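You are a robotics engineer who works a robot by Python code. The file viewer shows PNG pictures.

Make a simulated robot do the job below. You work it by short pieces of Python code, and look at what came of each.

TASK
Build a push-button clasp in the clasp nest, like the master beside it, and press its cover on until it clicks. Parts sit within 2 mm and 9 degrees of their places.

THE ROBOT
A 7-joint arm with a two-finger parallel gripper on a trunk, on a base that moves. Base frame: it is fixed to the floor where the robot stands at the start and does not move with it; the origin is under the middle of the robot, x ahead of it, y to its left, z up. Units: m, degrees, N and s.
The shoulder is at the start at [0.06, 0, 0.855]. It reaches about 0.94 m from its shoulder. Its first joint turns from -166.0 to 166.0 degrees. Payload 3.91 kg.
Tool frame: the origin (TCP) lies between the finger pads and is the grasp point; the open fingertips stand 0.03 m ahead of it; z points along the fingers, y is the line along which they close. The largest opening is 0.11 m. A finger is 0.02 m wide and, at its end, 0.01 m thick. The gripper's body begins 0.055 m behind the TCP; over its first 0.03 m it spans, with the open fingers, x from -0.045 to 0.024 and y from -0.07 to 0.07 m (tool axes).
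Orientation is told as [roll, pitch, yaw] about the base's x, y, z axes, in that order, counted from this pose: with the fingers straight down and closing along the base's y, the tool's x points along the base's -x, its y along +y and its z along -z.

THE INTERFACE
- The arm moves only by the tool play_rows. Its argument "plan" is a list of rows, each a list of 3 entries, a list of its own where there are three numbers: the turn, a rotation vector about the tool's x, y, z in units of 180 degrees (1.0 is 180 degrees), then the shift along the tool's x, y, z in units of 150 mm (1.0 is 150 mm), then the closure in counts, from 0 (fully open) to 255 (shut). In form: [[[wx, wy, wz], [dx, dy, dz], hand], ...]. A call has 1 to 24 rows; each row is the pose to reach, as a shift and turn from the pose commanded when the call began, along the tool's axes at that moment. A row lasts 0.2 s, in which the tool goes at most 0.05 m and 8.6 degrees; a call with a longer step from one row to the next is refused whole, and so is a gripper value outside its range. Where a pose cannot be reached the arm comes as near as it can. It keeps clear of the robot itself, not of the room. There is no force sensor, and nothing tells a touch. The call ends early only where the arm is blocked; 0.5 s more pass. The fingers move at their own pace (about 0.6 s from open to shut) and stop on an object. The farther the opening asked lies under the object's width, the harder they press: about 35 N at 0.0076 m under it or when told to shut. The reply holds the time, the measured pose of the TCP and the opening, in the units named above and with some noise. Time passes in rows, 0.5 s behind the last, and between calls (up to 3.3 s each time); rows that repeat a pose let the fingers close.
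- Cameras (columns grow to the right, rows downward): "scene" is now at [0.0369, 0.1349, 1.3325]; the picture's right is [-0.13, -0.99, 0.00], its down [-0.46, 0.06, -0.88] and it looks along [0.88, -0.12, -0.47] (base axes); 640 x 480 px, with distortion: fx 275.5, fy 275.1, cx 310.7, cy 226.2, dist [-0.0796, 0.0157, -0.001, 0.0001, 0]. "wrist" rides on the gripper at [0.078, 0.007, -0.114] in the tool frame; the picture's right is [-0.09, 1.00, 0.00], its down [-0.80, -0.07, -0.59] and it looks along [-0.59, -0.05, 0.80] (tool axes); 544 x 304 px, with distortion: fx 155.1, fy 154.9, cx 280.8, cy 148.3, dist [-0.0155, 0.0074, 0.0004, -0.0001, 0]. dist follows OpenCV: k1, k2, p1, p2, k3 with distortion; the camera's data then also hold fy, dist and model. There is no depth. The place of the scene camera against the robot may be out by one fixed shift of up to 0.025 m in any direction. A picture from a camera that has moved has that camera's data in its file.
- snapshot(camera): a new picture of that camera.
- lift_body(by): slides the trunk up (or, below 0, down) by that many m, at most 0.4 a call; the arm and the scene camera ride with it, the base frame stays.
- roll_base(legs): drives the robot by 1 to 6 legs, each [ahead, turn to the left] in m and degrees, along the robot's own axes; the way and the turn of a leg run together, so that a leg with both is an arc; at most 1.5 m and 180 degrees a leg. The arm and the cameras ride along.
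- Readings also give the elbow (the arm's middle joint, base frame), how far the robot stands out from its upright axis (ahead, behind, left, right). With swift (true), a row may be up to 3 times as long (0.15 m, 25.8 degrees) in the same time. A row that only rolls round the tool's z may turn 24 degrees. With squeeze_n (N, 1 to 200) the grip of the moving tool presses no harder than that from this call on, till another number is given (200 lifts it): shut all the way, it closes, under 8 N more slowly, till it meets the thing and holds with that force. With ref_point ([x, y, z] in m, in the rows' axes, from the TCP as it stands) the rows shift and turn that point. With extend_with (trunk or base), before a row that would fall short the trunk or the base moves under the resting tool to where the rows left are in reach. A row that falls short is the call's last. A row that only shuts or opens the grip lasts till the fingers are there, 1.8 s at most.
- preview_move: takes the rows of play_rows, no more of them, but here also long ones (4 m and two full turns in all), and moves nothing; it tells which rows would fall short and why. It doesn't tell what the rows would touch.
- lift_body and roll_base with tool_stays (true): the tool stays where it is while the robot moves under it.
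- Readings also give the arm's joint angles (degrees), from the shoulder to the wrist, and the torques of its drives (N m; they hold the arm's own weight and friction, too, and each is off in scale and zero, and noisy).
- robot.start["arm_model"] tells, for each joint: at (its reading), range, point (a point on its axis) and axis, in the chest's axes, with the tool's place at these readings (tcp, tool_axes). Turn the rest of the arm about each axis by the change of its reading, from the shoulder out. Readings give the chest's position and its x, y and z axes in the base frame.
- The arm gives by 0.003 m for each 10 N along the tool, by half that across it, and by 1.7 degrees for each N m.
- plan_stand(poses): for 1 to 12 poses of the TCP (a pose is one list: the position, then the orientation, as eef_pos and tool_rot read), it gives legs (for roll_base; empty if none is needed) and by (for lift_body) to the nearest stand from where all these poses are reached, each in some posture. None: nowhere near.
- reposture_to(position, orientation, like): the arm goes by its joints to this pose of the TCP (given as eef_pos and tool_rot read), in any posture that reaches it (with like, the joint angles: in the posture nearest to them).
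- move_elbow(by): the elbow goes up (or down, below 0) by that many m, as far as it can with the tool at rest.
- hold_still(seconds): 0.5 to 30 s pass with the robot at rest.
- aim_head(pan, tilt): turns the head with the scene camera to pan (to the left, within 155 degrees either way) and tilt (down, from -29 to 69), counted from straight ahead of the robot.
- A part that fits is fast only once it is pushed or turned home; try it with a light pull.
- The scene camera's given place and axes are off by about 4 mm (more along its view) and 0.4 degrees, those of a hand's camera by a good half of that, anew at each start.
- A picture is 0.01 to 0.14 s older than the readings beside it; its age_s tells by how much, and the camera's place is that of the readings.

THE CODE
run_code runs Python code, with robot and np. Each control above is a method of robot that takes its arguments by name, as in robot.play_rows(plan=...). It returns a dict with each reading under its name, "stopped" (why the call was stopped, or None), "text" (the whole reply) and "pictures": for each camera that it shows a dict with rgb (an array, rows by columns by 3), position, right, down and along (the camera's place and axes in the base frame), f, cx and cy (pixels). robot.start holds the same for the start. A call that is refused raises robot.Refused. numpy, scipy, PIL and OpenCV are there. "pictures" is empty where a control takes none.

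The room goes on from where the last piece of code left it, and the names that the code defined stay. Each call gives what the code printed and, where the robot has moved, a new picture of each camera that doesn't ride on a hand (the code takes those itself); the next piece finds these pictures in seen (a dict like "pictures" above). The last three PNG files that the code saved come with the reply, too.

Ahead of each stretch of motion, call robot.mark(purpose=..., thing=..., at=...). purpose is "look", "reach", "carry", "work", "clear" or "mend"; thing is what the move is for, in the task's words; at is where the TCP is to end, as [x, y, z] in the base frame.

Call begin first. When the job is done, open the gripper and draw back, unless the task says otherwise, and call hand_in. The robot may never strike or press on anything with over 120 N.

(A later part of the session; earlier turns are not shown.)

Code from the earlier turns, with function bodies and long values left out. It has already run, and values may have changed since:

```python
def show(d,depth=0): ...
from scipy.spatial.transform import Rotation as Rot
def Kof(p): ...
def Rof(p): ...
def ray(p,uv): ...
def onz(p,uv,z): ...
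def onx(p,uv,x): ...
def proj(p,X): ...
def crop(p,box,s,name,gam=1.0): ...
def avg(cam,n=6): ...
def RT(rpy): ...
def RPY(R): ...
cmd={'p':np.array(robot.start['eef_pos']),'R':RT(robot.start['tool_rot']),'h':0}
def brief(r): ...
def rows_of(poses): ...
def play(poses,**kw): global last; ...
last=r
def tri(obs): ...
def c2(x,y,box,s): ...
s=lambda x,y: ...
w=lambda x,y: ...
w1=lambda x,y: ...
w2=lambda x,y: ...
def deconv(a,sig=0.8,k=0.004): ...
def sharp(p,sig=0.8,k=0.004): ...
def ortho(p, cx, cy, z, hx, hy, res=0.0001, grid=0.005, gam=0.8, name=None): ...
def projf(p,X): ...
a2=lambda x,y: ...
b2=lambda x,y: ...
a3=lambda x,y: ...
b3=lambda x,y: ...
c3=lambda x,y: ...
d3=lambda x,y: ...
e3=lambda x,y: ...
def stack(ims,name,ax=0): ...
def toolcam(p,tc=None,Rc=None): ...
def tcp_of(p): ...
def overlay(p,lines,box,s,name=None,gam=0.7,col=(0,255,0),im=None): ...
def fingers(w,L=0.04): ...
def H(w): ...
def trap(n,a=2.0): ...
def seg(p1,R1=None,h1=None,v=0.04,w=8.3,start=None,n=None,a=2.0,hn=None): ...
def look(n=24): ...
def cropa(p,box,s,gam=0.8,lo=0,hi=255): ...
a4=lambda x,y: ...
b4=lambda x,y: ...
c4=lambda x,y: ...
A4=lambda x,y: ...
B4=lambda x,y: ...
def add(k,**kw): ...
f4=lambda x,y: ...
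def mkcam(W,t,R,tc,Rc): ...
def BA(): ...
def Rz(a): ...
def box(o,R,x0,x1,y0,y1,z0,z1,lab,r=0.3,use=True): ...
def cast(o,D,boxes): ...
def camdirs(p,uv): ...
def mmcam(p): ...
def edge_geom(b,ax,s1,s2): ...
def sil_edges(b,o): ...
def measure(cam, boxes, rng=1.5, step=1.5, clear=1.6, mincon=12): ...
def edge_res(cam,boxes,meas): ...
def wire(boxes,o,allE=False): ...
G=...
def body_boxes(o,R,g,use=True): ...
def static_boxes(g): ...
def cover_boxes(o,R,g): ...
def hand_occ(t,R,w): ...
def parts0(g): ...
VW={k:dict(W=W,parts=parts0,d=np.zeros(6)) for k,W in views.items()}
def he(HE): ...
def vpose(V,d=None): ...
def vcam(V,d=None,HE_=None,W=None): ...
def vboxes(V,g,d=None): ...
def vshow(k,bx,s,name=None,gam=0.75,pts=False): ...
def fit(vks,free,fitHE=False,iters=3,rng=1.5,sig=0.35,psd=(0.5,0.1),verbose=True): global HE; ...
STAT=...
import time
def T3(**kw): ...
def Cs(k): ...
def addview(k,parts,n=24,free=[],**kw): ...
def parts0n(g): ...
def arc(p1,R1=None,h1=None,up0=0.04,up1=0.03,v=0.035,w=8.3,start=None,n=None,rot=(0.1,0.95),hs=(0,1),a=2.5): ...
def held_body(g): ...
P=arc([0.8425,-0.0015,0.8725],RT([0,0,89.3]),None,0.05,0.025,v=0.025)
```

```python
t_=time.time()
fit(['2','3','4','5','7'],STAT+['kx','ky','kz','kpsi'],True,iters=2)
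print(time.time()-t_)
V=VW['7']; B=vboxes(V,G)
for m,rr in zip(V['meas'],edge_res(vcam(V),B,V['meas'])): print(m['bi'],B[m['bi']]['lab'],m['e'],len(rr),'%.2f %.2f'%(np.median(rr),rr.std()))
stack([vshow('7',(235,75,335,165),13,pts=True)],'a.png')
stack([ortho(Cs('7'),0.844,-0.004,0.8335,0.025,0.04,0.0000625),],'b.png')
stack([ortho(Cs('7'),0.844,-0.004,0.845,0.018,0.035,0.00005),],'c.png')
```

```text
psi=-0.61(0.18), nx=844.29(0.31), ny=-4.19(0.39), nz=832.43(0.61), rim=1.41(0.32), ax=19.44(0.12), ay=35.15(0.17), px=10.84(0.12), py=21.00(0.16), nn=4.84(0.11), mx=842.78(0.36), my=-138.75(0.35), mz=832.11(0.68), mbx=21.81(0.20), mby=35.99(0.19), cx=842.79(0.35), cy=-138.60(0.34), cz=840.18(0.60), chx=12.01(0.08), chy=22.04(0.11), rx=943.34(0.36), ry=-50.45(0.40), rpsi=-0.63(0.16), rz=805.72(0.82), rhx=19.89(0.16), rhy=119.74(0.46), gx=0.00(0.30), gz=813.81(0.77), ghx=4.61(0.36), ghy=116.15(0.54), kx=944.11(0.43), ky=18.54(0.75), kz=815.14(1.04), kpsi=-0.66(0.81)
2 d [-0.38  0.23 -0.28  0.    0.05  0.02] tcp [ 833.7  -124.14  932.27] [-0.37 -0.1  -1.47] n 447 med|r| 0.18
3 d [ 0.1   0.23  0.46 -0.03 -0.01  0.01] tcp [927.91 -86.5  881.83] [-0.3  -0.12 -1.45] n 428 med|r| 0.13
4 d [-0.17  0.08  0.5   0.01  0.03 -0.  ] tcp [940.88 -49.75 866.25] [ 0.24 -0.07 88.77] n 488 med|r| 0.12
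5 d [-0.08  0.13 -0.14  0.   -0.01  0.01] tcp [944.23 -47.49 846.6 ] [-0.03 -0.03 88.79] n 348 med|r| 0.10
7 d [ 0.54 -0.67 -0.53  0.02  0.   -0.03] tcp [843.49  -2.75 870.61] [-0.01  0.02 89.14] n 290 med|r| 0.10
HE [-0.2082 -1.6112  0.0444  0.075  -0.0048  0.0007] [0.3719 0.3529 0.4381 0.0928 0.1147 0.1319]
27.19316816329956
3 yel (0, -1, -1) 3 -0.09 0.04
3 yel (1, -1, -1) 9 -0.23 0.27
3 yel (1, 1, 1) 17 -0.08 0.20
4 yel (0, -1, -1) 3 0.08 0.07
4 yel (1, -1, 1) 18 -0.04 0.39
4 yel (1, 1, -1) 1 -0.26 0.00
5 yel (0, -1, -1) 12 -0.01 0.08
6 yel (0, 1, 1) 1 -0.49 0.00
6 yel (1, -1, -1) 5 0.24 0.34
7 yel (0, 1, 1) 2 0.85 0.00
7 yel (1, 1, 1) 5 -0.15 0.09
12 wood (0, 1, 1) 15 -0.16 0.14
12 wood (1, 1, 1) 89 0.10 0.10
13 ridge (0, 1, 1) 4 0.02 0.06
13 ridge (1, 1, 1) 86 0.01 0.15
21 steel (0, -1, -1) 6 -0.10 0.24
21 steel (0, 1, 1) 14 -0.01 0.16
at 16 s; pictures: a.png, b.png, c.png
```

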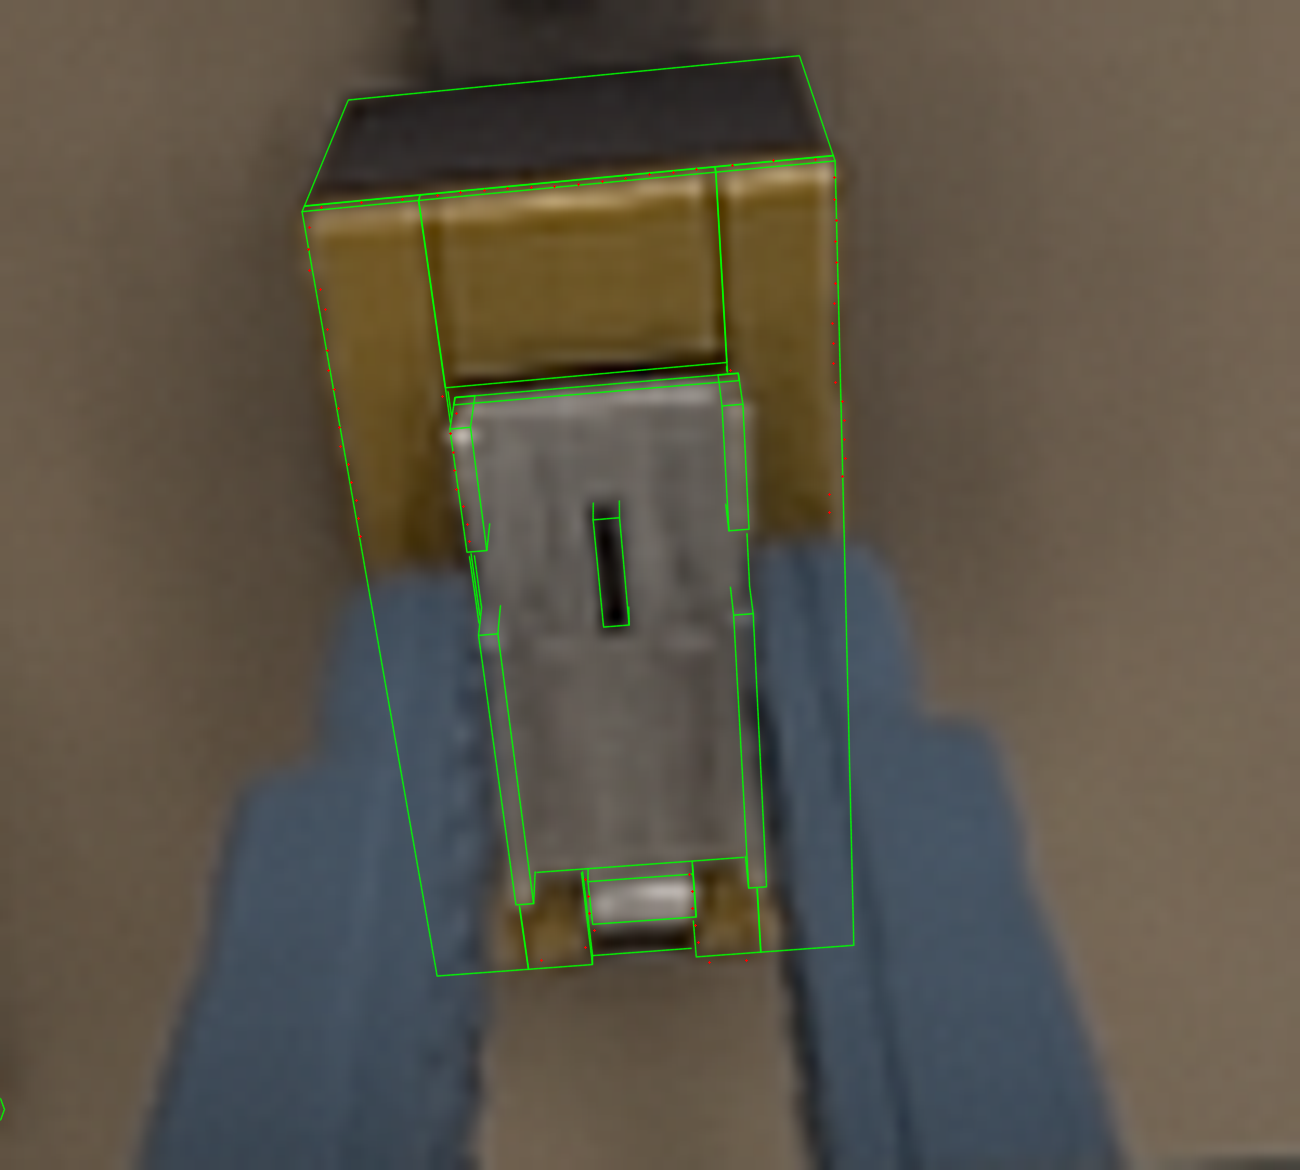

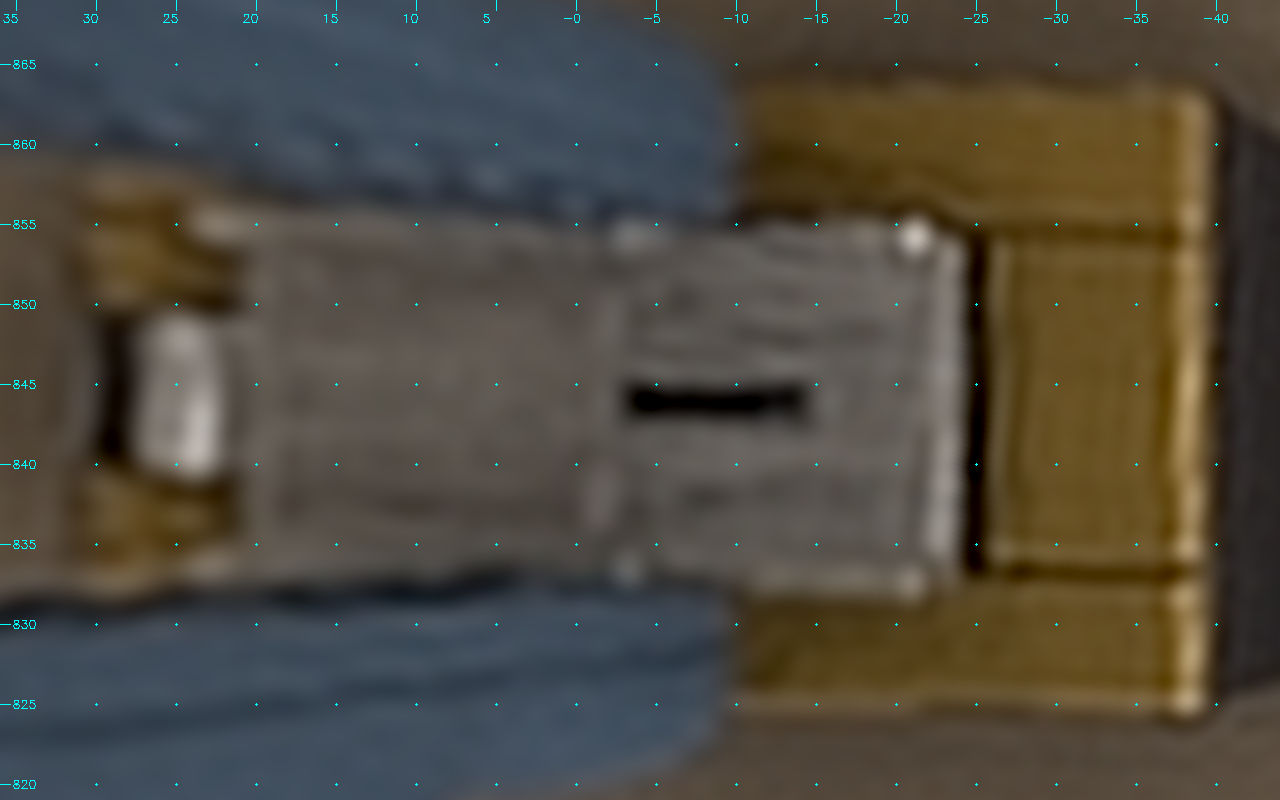

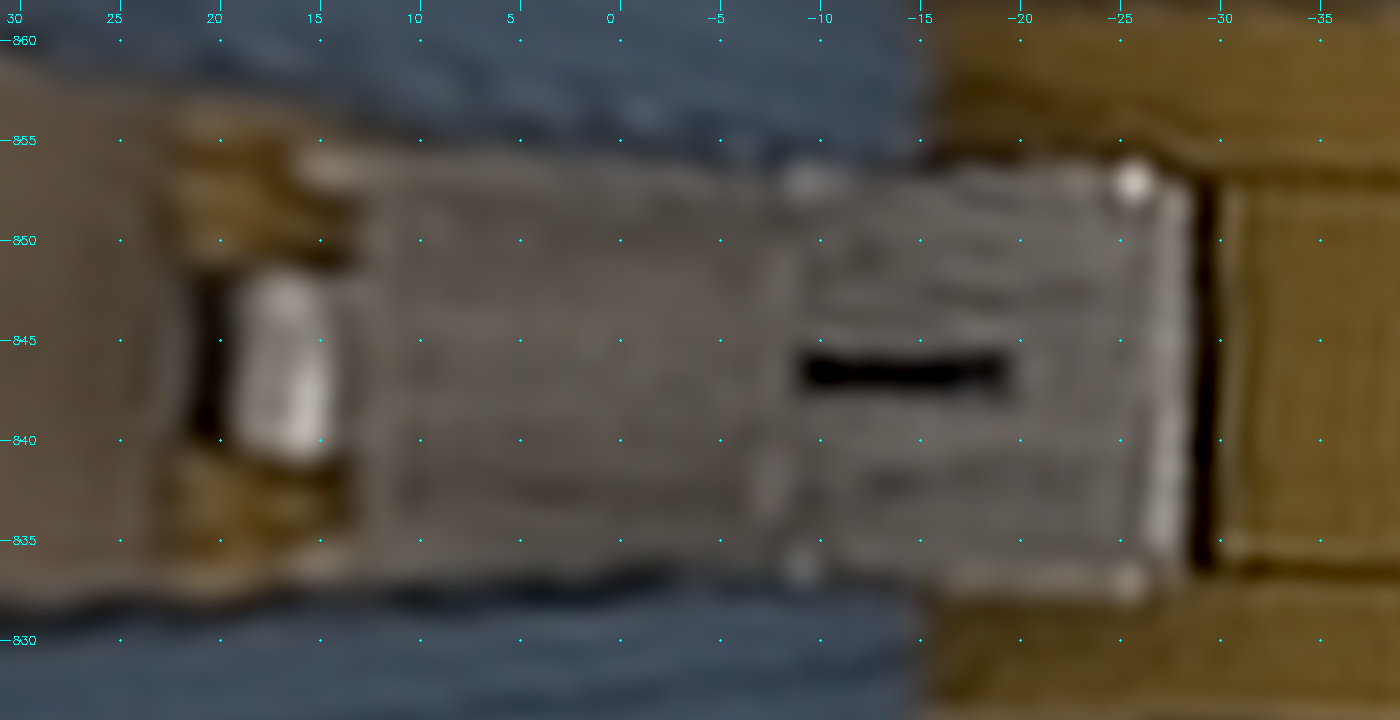

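```python
r=play(seg(cmd['p']+[0.0008,0.0006,-0.0036],RT([0,0,89.4]),n=2))
addview('8',held_body)
def two(k,cx,cy,z1,z2,hx=0.022,hy=0.04,name='a.png',res=0.0000625): stack([ortho(Cs(k),cx,cy,z1,hx,hy,res),ortho(Cs(k),cx,cy,z2,hx,hy,res)],name)
two('8',0.844,-0.004,0.8335,(vpose(VW['8'])[0][2]-26)/1000)
```

```text
{'stopped': None, 'time_s': 16.5, 'eef_pos': [0.8437, 0.0005, 0.8682], 'tool_rot': [0.1, 0.0, 89.3], 'gripper_width': 0.0202, 'joint torques': [-0.76, -11.83, 0.97, -8.03, -0.06, -0.15, 0.0]}
cmd [843.3  -0.9 868.9] [ 0.   0.  89.4] cam->tcp [845.1676   0.4769 868.7063] [ 0.1215  0.0569 89.1799]

8 d [-0.69  0.29 -0.34  0.16  0.06  0.08] tcp [844.48   0.77 868.36] [ 0.19 -0.11 89.26] n 230 med|r| 0.26
actual-cmd [ 1.18  1.67 -0.54] drot [ 0.11  0.18 -0.14] w 0.0202
at 16 s; pictures: scene, a.png
```

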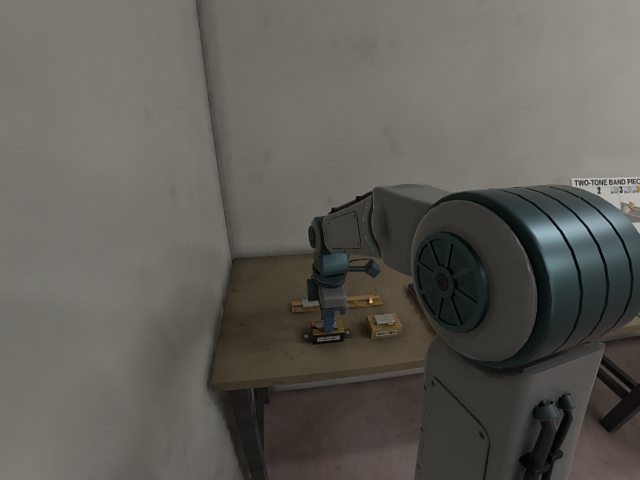

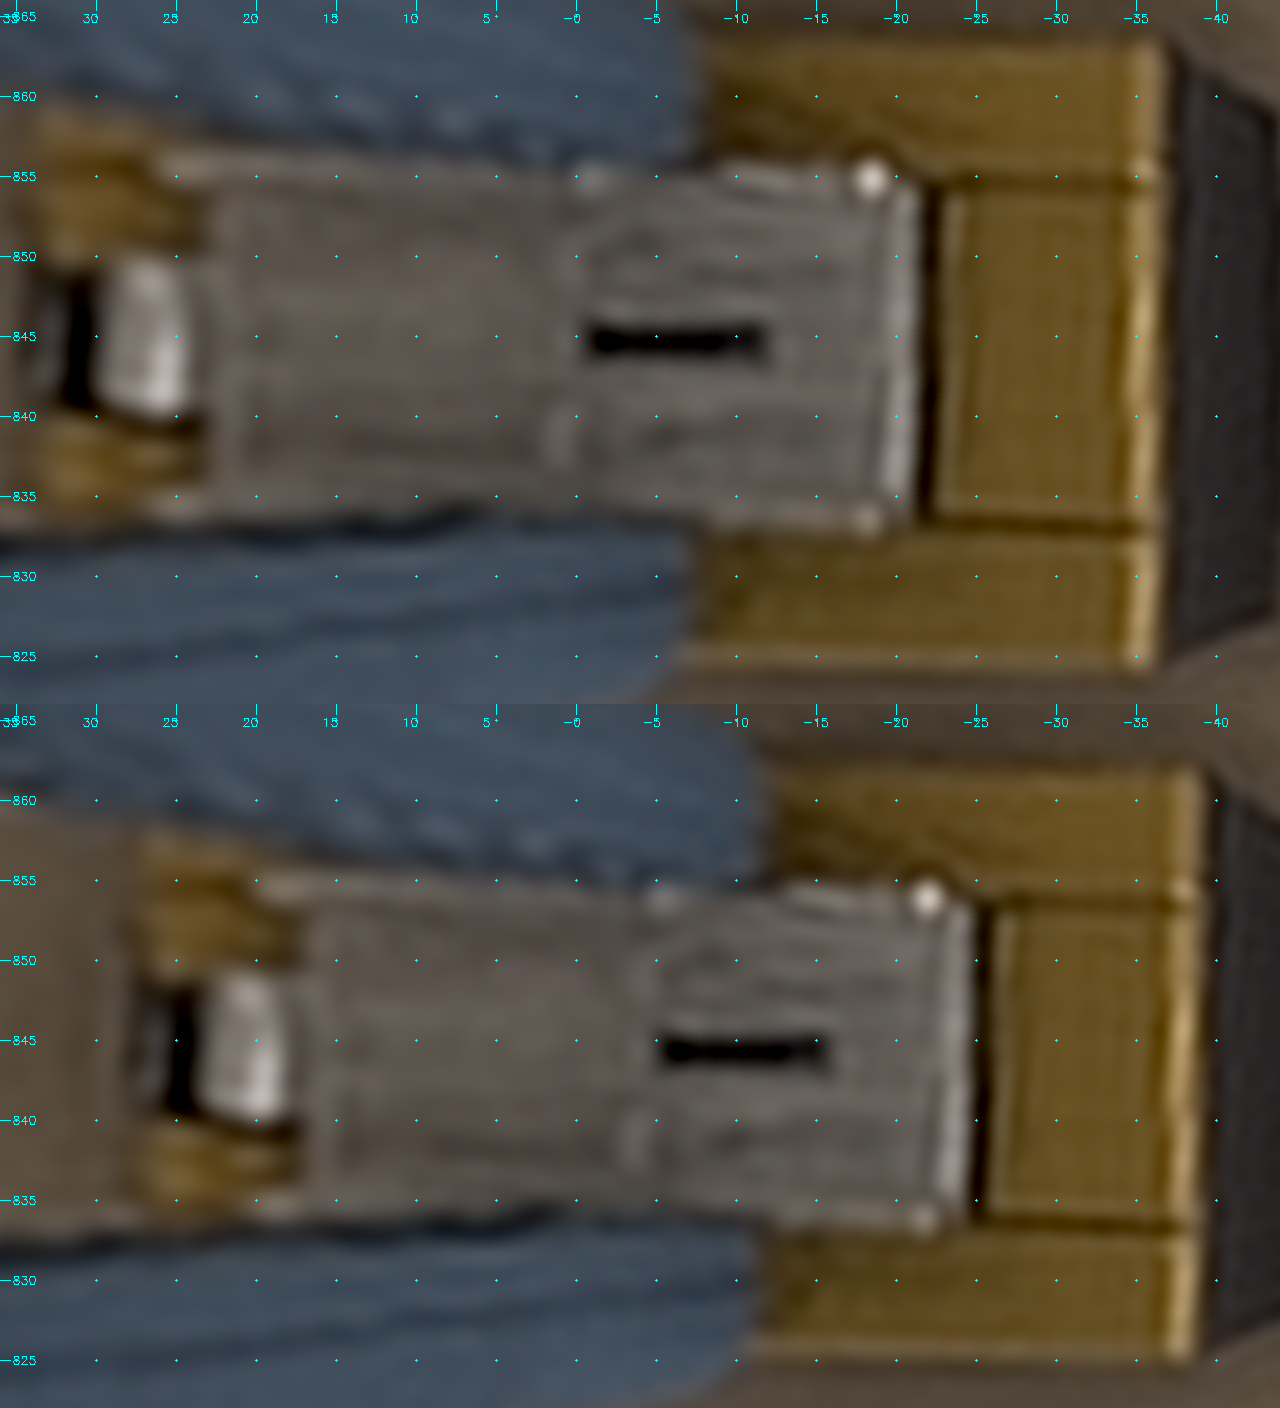

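```python
OFF=np.array([1.0,-1.25,-1.9])
def refit(k,free=[],off=None):
    global OFF
    V=VW[k]; vpose(V); c=V['W']['cmd']['p']*1000
    V['d']=np.r_[c+(OFF if off is None else off)-V['t0'],0,0,0]
    fit([k],[],False,iters=1,rng=2.5,psd=(1.3,0.07),verbose=False)
    fit([k],free,False,iters=2,psd=(1.3,0.07))
    t,R=vpose(V); V['off']=t-c; OFF=V['off']; print('actual-cmd',np.round(V['off'],2),'drot',np.round(np.degrees(Rot.from_matrix(R@V['W']['cmd']['R'].T).as_rotvec()),2),'w',V['W']['r']['gripper_width'])
def addview(k,parts,n=24,free=[],off=None):
    W,Ws=look(n); VW[k]=dict(W=W,parts=parts,d=np.zeros(6)); refit(k,free,off)
refit('7');refit('8')
two('8',0.844,-0.004,0.8335,(vpose(VW['8'])[0][2]-26)/1000)
```

```text
7 d [ 0.56 -0.67 -0.67  0.02 -0.01 -0.01] tcp [843.51  -2.75 870.48] [-0.02  0.01 89.16] n 292 med|r| 0.10
actual-cmd [ 1.01 -1.25 -2.02] drot [-0.01 -0.02 -0.14] w 0.0202

8 d [-0.68 -2.41 -0.8   0.02  0.04  0.01] tcp [844.49  -1.94 867.9 ] [ 0.16  0.04 89.19] n 291 med|r| 0.12
actual-cmd [ 1.19 -1.04 -1.  ] drot [-0.04  0.16 -0.21] w 0.0202
at 16 s; pictures: a.png
```

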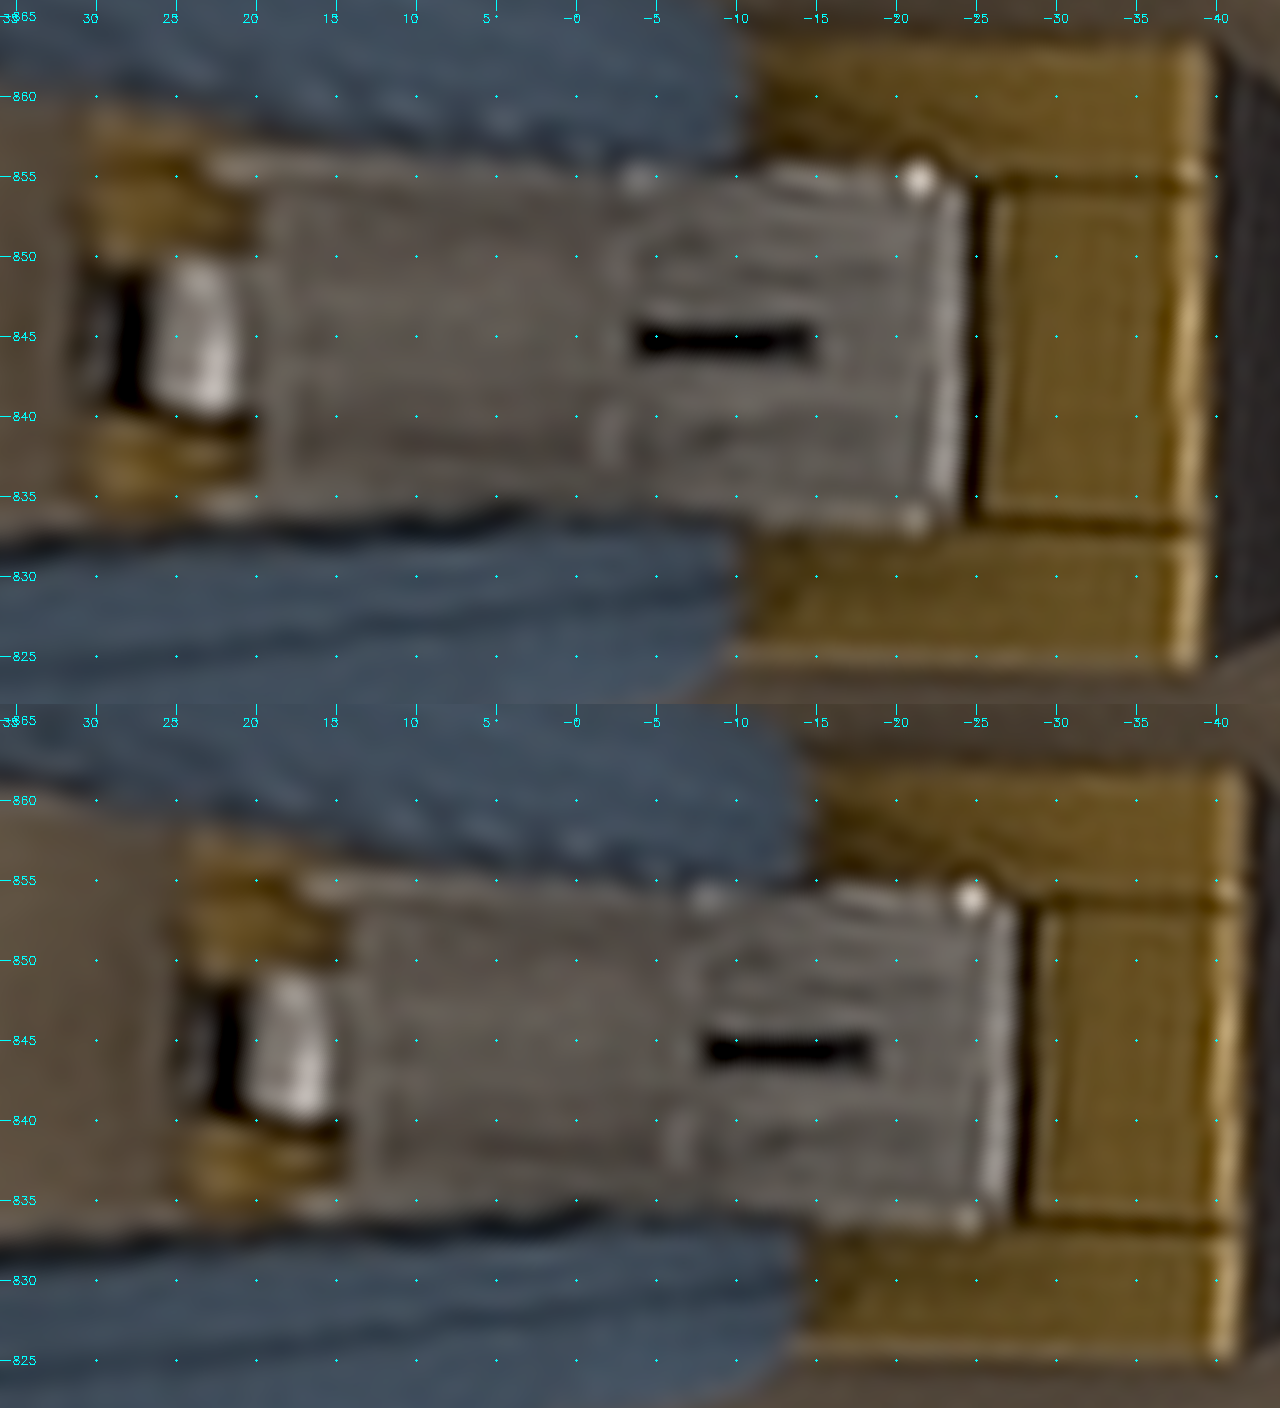

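```python
r=play(seg(cmd['p']+[0,0,-0.0038],None,n=2))
addview('9',held_body)
two('9',0.844,-0.004,0.8335,(vpose(VW['9'])[0][2]-26)/1000)
```

```text
{'stopped': None, 'time_s': 17.2, 'eef_pos': [0.8433, -0.0009, 0.8648], 'tool_rot': [0.0, 0.0, 89.3], 'gripper_width': 0.0202, 'joint torques': [0.21, -10.69, 0.13, -6.66, -0.26, -0.04, -0.05]}
cmd [843.3  -0.9 865.1] [ 0.   0.  89.4] cam->tcp [844.7807  -1.2933 864.4008] [ 0.0149  0.1404 89.1851]

9 d [-0.33 -0.46  0.02  0.04  0.03  0.01] tcp [844.45  -1.76 864.42] [ 0.05  0.1  89.2 ] n 305 med|r| 0.18
actual-cmd [ 1.15 -0.86 -0.68] drot [-0.1   0.05 -0.2 ] w 0.0202
at 17 s; pictures: scene, a.png
```

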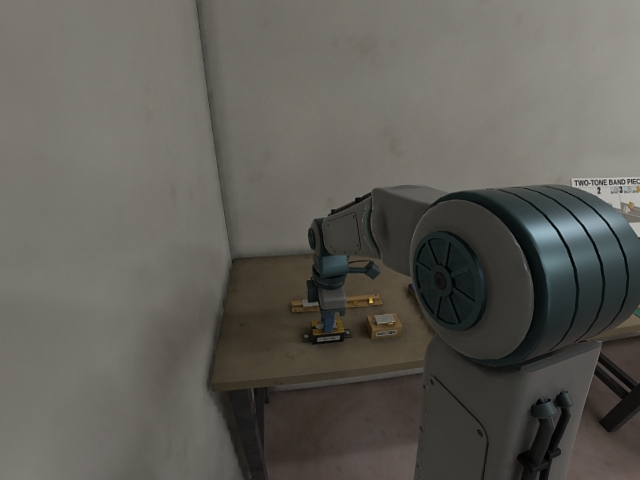

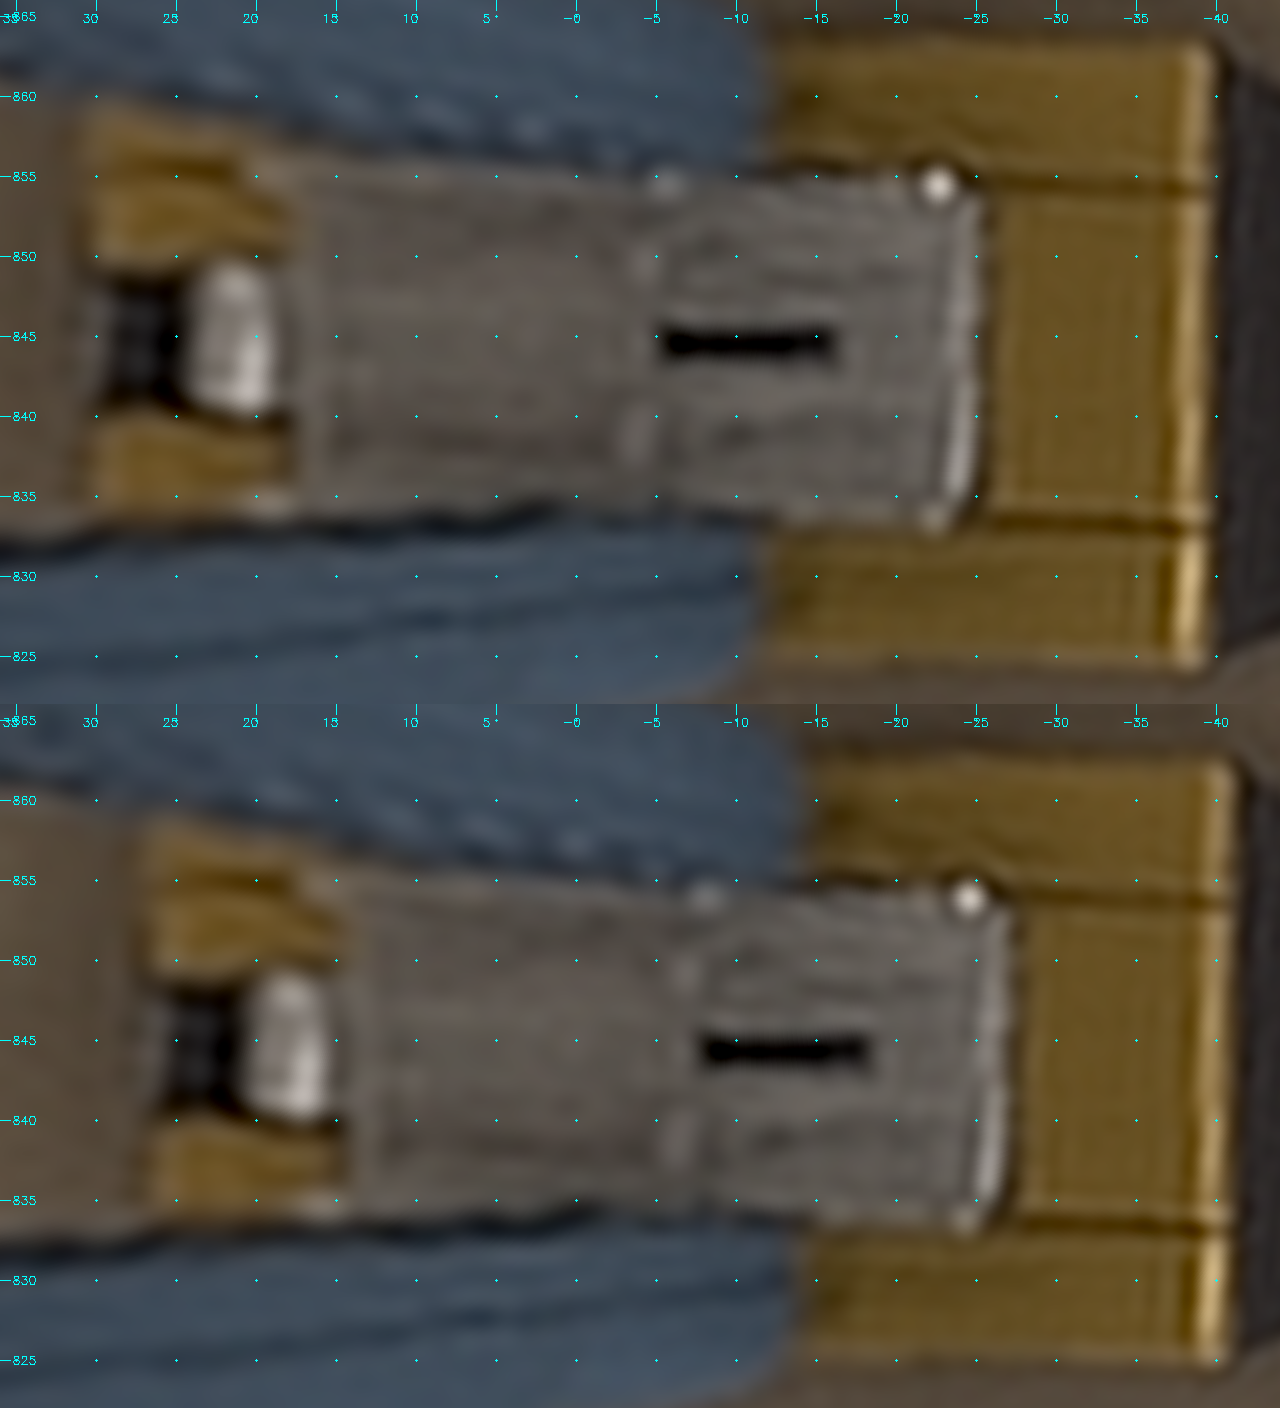

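```python
def in_nest(g):
    B=body_boxes(np.array([g['ix'],g['iy'],g['nz']]),Rz(g['ipsi']),g,False)
    return B+parts0(g)[7:]
G.update(ix=844.25,iy=-4.1,ipsi=-0.7)
robot.mark(purpose='clear',thing='clasp body',at=[0.844,-0.002,0.878])
p=cmd['p'].copy()
r=play([(p,cmd['R'],H(0.030))]*2+seg(p+[0,0,0.012],None,H(0.030),n=2,start=(p,cmd['R'],H(0.030))))
robot.mark(purpose='reach',thing='first push button',at=[0.926,-0.096,0.838])
r=play(arc([0.906,-0.030,0.878],RT([0,0,-0.6]),H(0.026),0.006,0.004,rot=(0,1),a=2))
addview('10',in_nest,48)
V=VW['10']; crop(sharp(V['W'],0.85,0.002),(250,0,370,80),12,'a.png',0.75)
```

```text
{'stopped': None, 'time_s': 18.7, 'eef_pos': [0.8432, -0.002, 0.8754], 'tool_rot': [-0.1, 0.2, 89.4], 'gripper_width': 0.0302, 'joint torques': [-1.16, -10.87, 1.27, -8.59, -0.06, 0.01, 0.04]}
{'stopped': None, 'time_s': 21.6, 'eef_pos': [0.907, -0.0305, 0.8758], 'tool_rot': [0.0, 0.2, -0.5], 'gripper_width': 0.0267, 'joint torques': [-1.02, -14.42, 0.03, -8.14, 0.02, -0.17, -0.05]}
cmd [906. -30. 878.] [ 0.   0.  -0.6] cam->tcp [907.2199 -30.717  875.5492] [-0.0973  0.197  -0.6115]

10 d [ 0.54 -0.82  0.1   0.07 -0.01  0.5 ] tcp [907.76 -31.54 875.65] [-0.03  0.18 -0.11] n 532 med|r| 0.27
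actual-cmd [ 1.76 -1.54 -2.35] drot [-0.03  0.19  0.49] w 0.0267
at 22 s; pictures: scene, a.png
```

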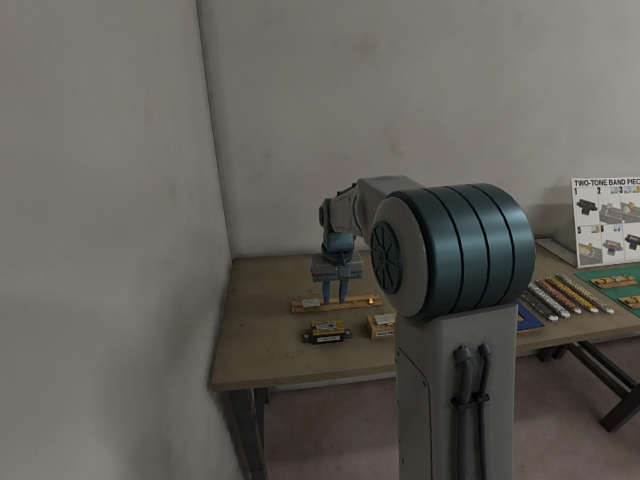

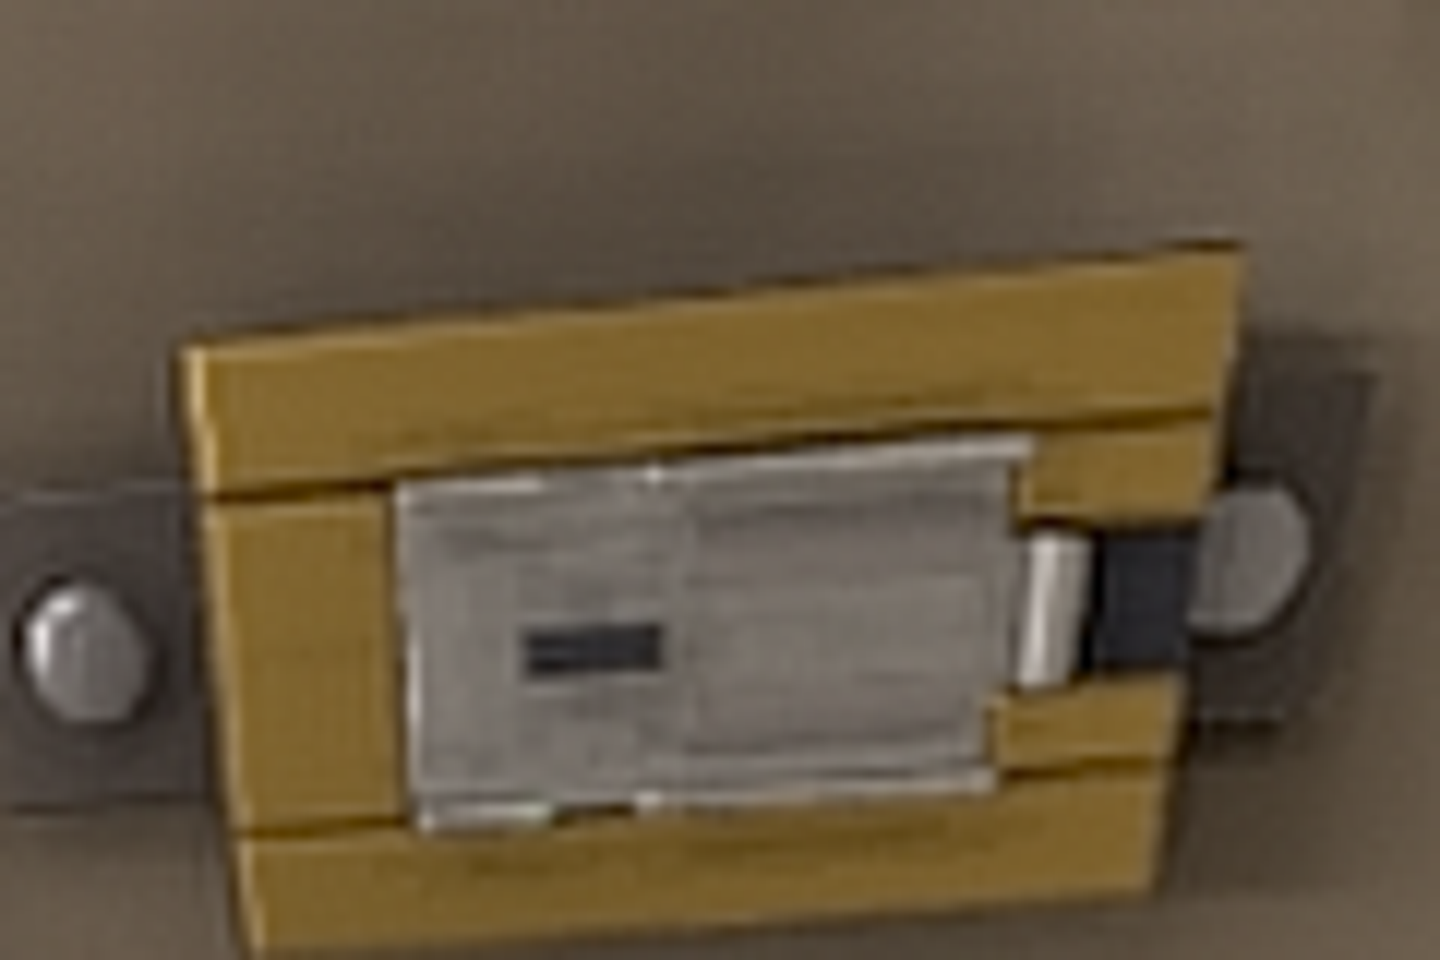

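```python
V=VW['10']; B=vboxes(V,G)
for m,rr in zip(V['meas'],edge_res(vcam(V),B,V['meas'])): print(m['bi'],B[m['bi']]['lab'],m['e'],len(rr),'%.2f %.2f'%(np.median(rr),rr.std()))
vshow('10',(100,0,400,160),4.6,'a.png',pts=True)
Ws=sharp(V['W'],0.85,0.003)
g=Ws['rgb'][35:72,280:340]; print(np.percentile(g[10:25,10:45].reshape(-1,3),[5,50,95],axis=0))
stack([cropa(Ws,(278,32,344,74),20,1.0,lo=70,hi=145)],'b.png')
```

```text
3 yel (0, -1, 1) 4 -0.33 0.12
3 yel (0, 1, 1) 4 0.04 0.04
3 yel (1, -1, -1) 5 0.24 0.22
3 yel (1, 1, 1) 45 0.17 0.26
4 yel (0, -1, 1) 4 -0.50 0.06
4 yel (0, 1, 1) 4 0.07 0.14
4 yel (1, -1, 1) 45 -0.50 0.18
4 yel (1, 1, 1) 28 0.69 0.14
5 yel (0, -1, 1) 2 -0.05 0.05
5 yel (0, 1, 1) 12 -0.13 0.16
6 yel (0, -1, -1) 1 -0.60 0.00
6 yel (0, 1, 1) 2 0.21 0.04
6 yel (1, -1, -1) 7 -0.54 0.29
7 yel (0, -1, -1) 1 -0.32 0.00
7 yel (1, 1, 1) 6 0.28 0.33
8 wood (0, -1, 1) 27 -0.08 0.11
8 wood (1, -1, 1) 46 0.40 0.09
8 wood (1, 1, 1) 39 -0.51 0.28
9 steel (0, -1, 1) 14 -0.01 0.03
9 steel (0, 1, -1) 6 -0.15 0.08
9 steel (1, -1, -1) 15 0.23 0.08
9 steel (1, 1, 1) 15 -0.29 0.14
12 wood (0, -1, 1) 15 0.38 0.21
12 wood (0, 1, 1) 16 -0.11 0.09
12 wood (1, 1, 1) 80 0.01 0.43
13 ridge (0, -1, 1) 4 0.04 0.15
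13 ridge (0, 1, 1) 4 -0.47 0.08
13 ridge (1, 1, 1) 67 0.01 0.45
21 steel (0, 1, 1) 14 -0.23 0.11
[[30.1852 27.0556 27.7795]
 [87.4958 79.9369 73.0357]
 [96.1636 89.1259 81.6349]]
at 22 s; pictures: a.png, b.png
```

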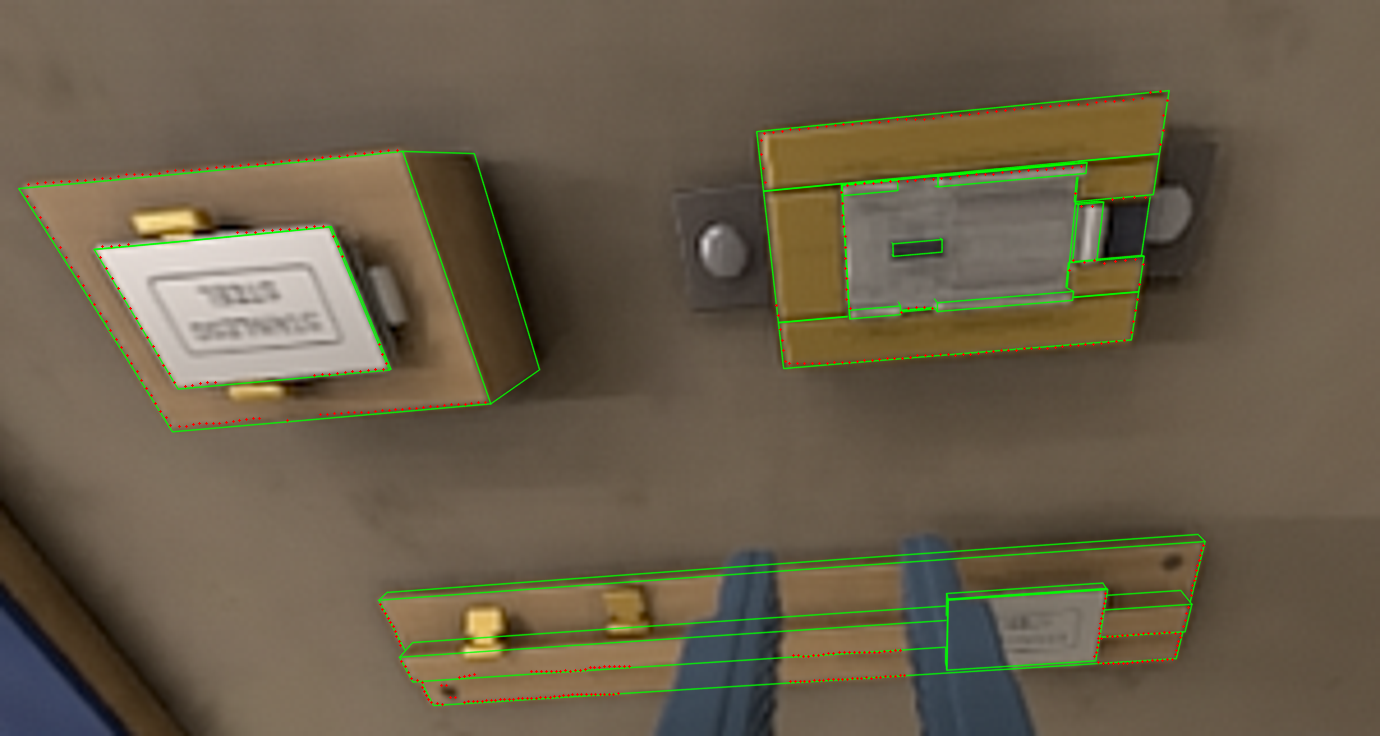

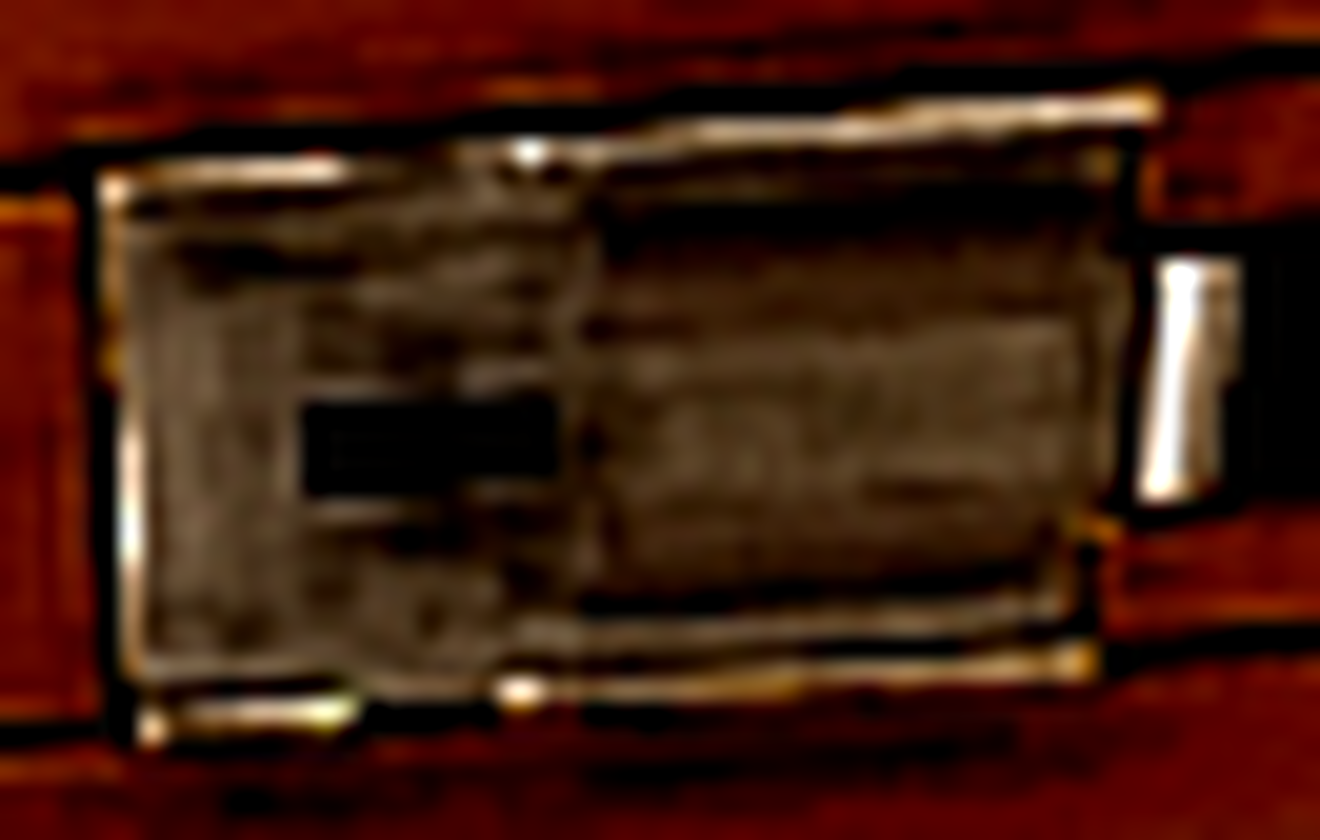

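```python
addview('10',in_nest,48)
V=VW['10']; B=vboxes(V,G)
for m,rr in zip(V['meas'],edge_res(vcam(V),B,V['meas'])): print(m['bi'],B[m['bi']]['lab'],m['e'],len(rr),'%.2f %.2f'%(np.median(rr),rr.std()))
Ws=sharp(V['W'],0.85,0.003)
g=Ws['rgb'][35:72,280:340].mean(2); lo,hi=np.percentile(g[10:25,10:45],[12,99]); print(lo,hi)
Wg=dict(Ws); Wg['rgb']=np.repeat(Ws['rgb'].mean(2)[...,None],3,2)
stack([cropa(Wg,(278,32,344,74),20,1.0,lo=lo-10,hi=hi+15)],'b.png')
```

```text
cmd [906. -30. 878.] [ 0.   0.  -0.6] cam->tcp [907.2199 -30.717  875.5492] [-0.0973  0.197  -0.6115]

10 d [ 0.54 -0.82  0.1   0.06 -0.01  0.5 ] tcp [907.76 -31.54 875.65] [-0.03  0.18 -0.11] n 533 med|r| 0.27
actual-cmd [ 1.76 -1.54 -2.35] drot [-0.03  0.18  0.49] w 0.0267
3 yel (0, -1, 1) 4 -0.33 0.12
3 yel (0, 1, 1) 4 0.04 0.04
3 yel (1, -1, -1) 5 0.24 0.22
3 yel (1, 1, 1) 45 0.17 0.26
4 yel (0, -1, 1) 4 -0.50 0.06
4 yel (0, 1, 1) 4 0.07 0.14
4 yel (1, -1, 1) 45 -0.50 0.18
4 yel (1, 1, 1) 28 0.68 0.14
5 yel (0, -1, 1) 2 -0.05 0.05
5 yel (0, 1, 1) 12 -0.17 0.15
6 yel (0, -1, -1) 1 -0.51 0.00
6 yel (0, 1, 1) 2 0.21 0.04
6 yel (1, -1, -1) 7 -0.54 0.29
7 yel (0, -1, -1) 1 -0.32 0.00
7 yel (1, 1, 1) 6 0.28 0.32
8 wood (0, -1, 1) 27 -0.08 0.10
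8 wood (1, -1, 1) 46 0.39 0.09
8 wood (1, 1, 1) 39 -0.46 0.28
9 steel (0, -1, 1) 14 -0.00 0.03
9 steel (0, 1, -1) 6 -0.15 0.08
9 steel (1, -1, -1) 15 0.27 0.09
9 steel (1, 1, 1) 15 -0.25 0.13
12 wood (0, -1, 1) 15 0.41 0.22
12 wood (0, 1, 1) 16 -0.13 0.09
12 wood (1, 1, 1) 80 -0.00 0.44
13 ridge (0, -1, 1) 4 0.01 0.13
13 ridge (0, 1, 1) 4 -0.43 0.10
13 ridge (1, 1, 1) 68 0.00 0.46
21 steel (0, 1, 1) 14 -0.13 0.11
67.52038209262393 93.1771581213726
at 22 s; pictures: b.png
```

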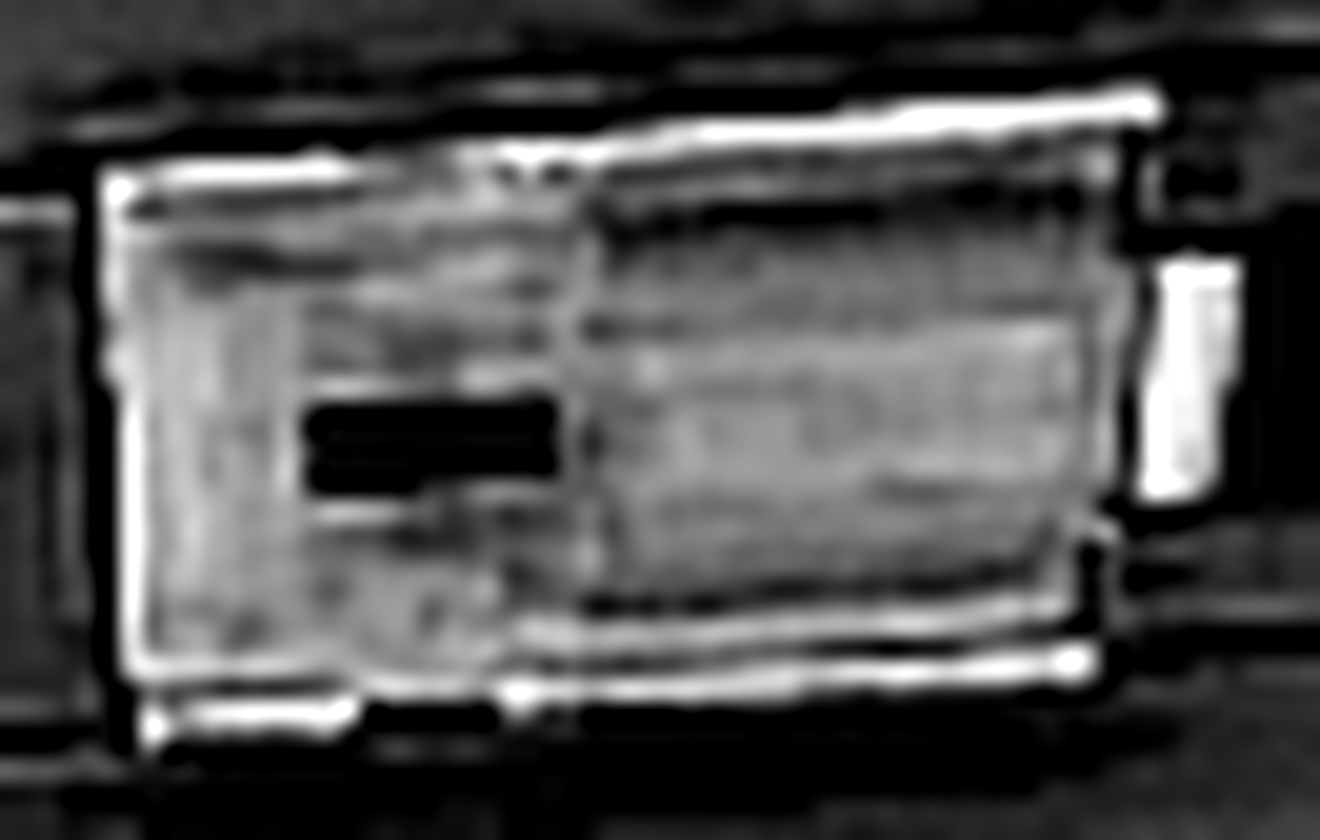

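```python
fit(['10'],[],False,iters=2,psd=(2,1.0))
V=VW['10']; B=vboxes(V,G)
for m,rr in zip(V['meas'],edge_res(vcam(V),B,V['meas'])):
    if len(rr)>5: print(m['bi'],B[m['bi']]['lab'],m['e'],len(rr),'%.2f %.2f'%(np.median(rr),rr.std()))
print(last['text'])
for k in VW: print(k,VW[k]['W']['r']['joint angles'],VW[k]['W']['r']['robot x, y, heading'],VW[k]['W']['r']['chest axes'][0],VW[k]['W']['age_s'])
```

```text
10 d [ 0.39 -0.73  0.1   0.11 -0.04  0.78] tcp [907.61 -31.45 875.65] [0.01 0.16 0.17] n 537 med|r| 0.15
3 yel (1, 1, 1) 45 -0.18 0.19
4 yel (1, -1, 1) 45 -0.19 0.09
4 yel (1, 1, 1) 28 0.40 0.10
5 yel (0, 1, 1) 12 -0.38 0.16
6 yel (1, -1, -1) 7 -0.07 0.24
7 yel (1, 1, 1) 6 -0.12 0.37
8 wood (0, -1, 1) 27 -0.07 0.11
8 wood (1, -1, 1) 46 -0.01 0.07
8 wood (1, 1, 1) 40 -0.26 0.21
9 steel (0, -1, 1) 14 0.08 0.04
9 steel (0, 1, -1) 6 -0.26 0.07
9 steel (1, -1, -1) 15 -0.08 0.10
9 steel (1, 1, 1) 15 0.02 0.08
12 wood (0, -1, 1) 15 0.11 0.17
12 wood (0, 1, 1) 16 0.14 0.10
12 wood (1, 1, 1) 82 0.07 0.37
13 ridge (1, 1, 1) 69 -0.13 0.37
21 steel (0, 1, 1) 14 0.14 0.12
time_s: 21.6
eef_pos: [0.907, -0.0305, 0.8758]
tool_rot: [0.0, 0.2, -0.5]
gripper_width: 0.0267
joint angles: [-10.3, 16.9, -9.5, 100.8, 3.1, 62.8, -0.2]
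joint torques: [-1.02, -14.42, 0.03, -8.14, 0.02, -0.17, -0.05]
elbow: [0.5775, -0.0258, 1.2077]
joints allow a turn about the tool's z of: [220.0, -180.0]
trunk travel left (down, up): [-0.3, 0.31]
robot x, y, heading: [0.3731, -0.0458, -0.4]
stands out: [0.578, 0.254, 0.258, 0.258]
chest position: [0.3726, -0.0463, 0.855]
chest axes: [[1.0, -0.01, 0.0], [0.01, 1.0, -0.0001], [0.0, 0.0001, 1.0]]
head pan, tilt: [-7.6, 27.9]
2 [-7.6, 4.4, -18.9, 107.5, 1.3, 68.2, -10.8] [0.3731, -0.0458, -0.4] [1.0, -0.0098, -0.0001] 0.096
3 [-8.8, 19.8, -16.1, 95.9, 5.7, 65.0, -7.8] [0.3731, -0.0458, -0.4] [1.0, -0.0099, 0.0001] 0.069
4 [1.3, 21.9, 2.0, 94.5, -0.8, 63.8, -88.4] [0.3731, -0.0458, -0.4] [1.0, -0.01, -0.0001] 0.066
5 [1.1, 23.3, 2.1, 95.8, -1.0, 60.9, -87.9] [0.3731, -0.0458, -0.4] [1.0, -0.01, -0.0001] 0.07
6 [1.1, 23.3, 2.1, 95.8, -1.0, 60.8, -87.9] [0.3731, -0.0458, -0.4] [1.0, -0.01, 0.0] 0.074
7 [-2.5, 8.4, 4.7, 112.9, -0.8, 58.9, -82.2] [0.3731, -0.0458, -0.4] [1.0, -0.01, -0.0001] 0.085
8 [-2.6, 8.8, 4.7, 113.0, -0.8, 58.5, -82.0] [0.3731, -0.0458, -0.4] [1.0, -0.01, 0.0] 0.072
9 [-2.6, 9.0, 4.7, 113.3, -0.9, 57.9, -82.0] [0.3731, -0.0458, -0.4] [1.0, -0.0099, 0.0001] 0.092
10 [-10.3, 16.9, -9.5, 100.8, 3.1, 62.8, -0.2] [0.3731, -0.0458, -0.4] [1.0, -0.01, 0.0] 0.096
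at 22 s; pictures: none, as the robot has not moved
```

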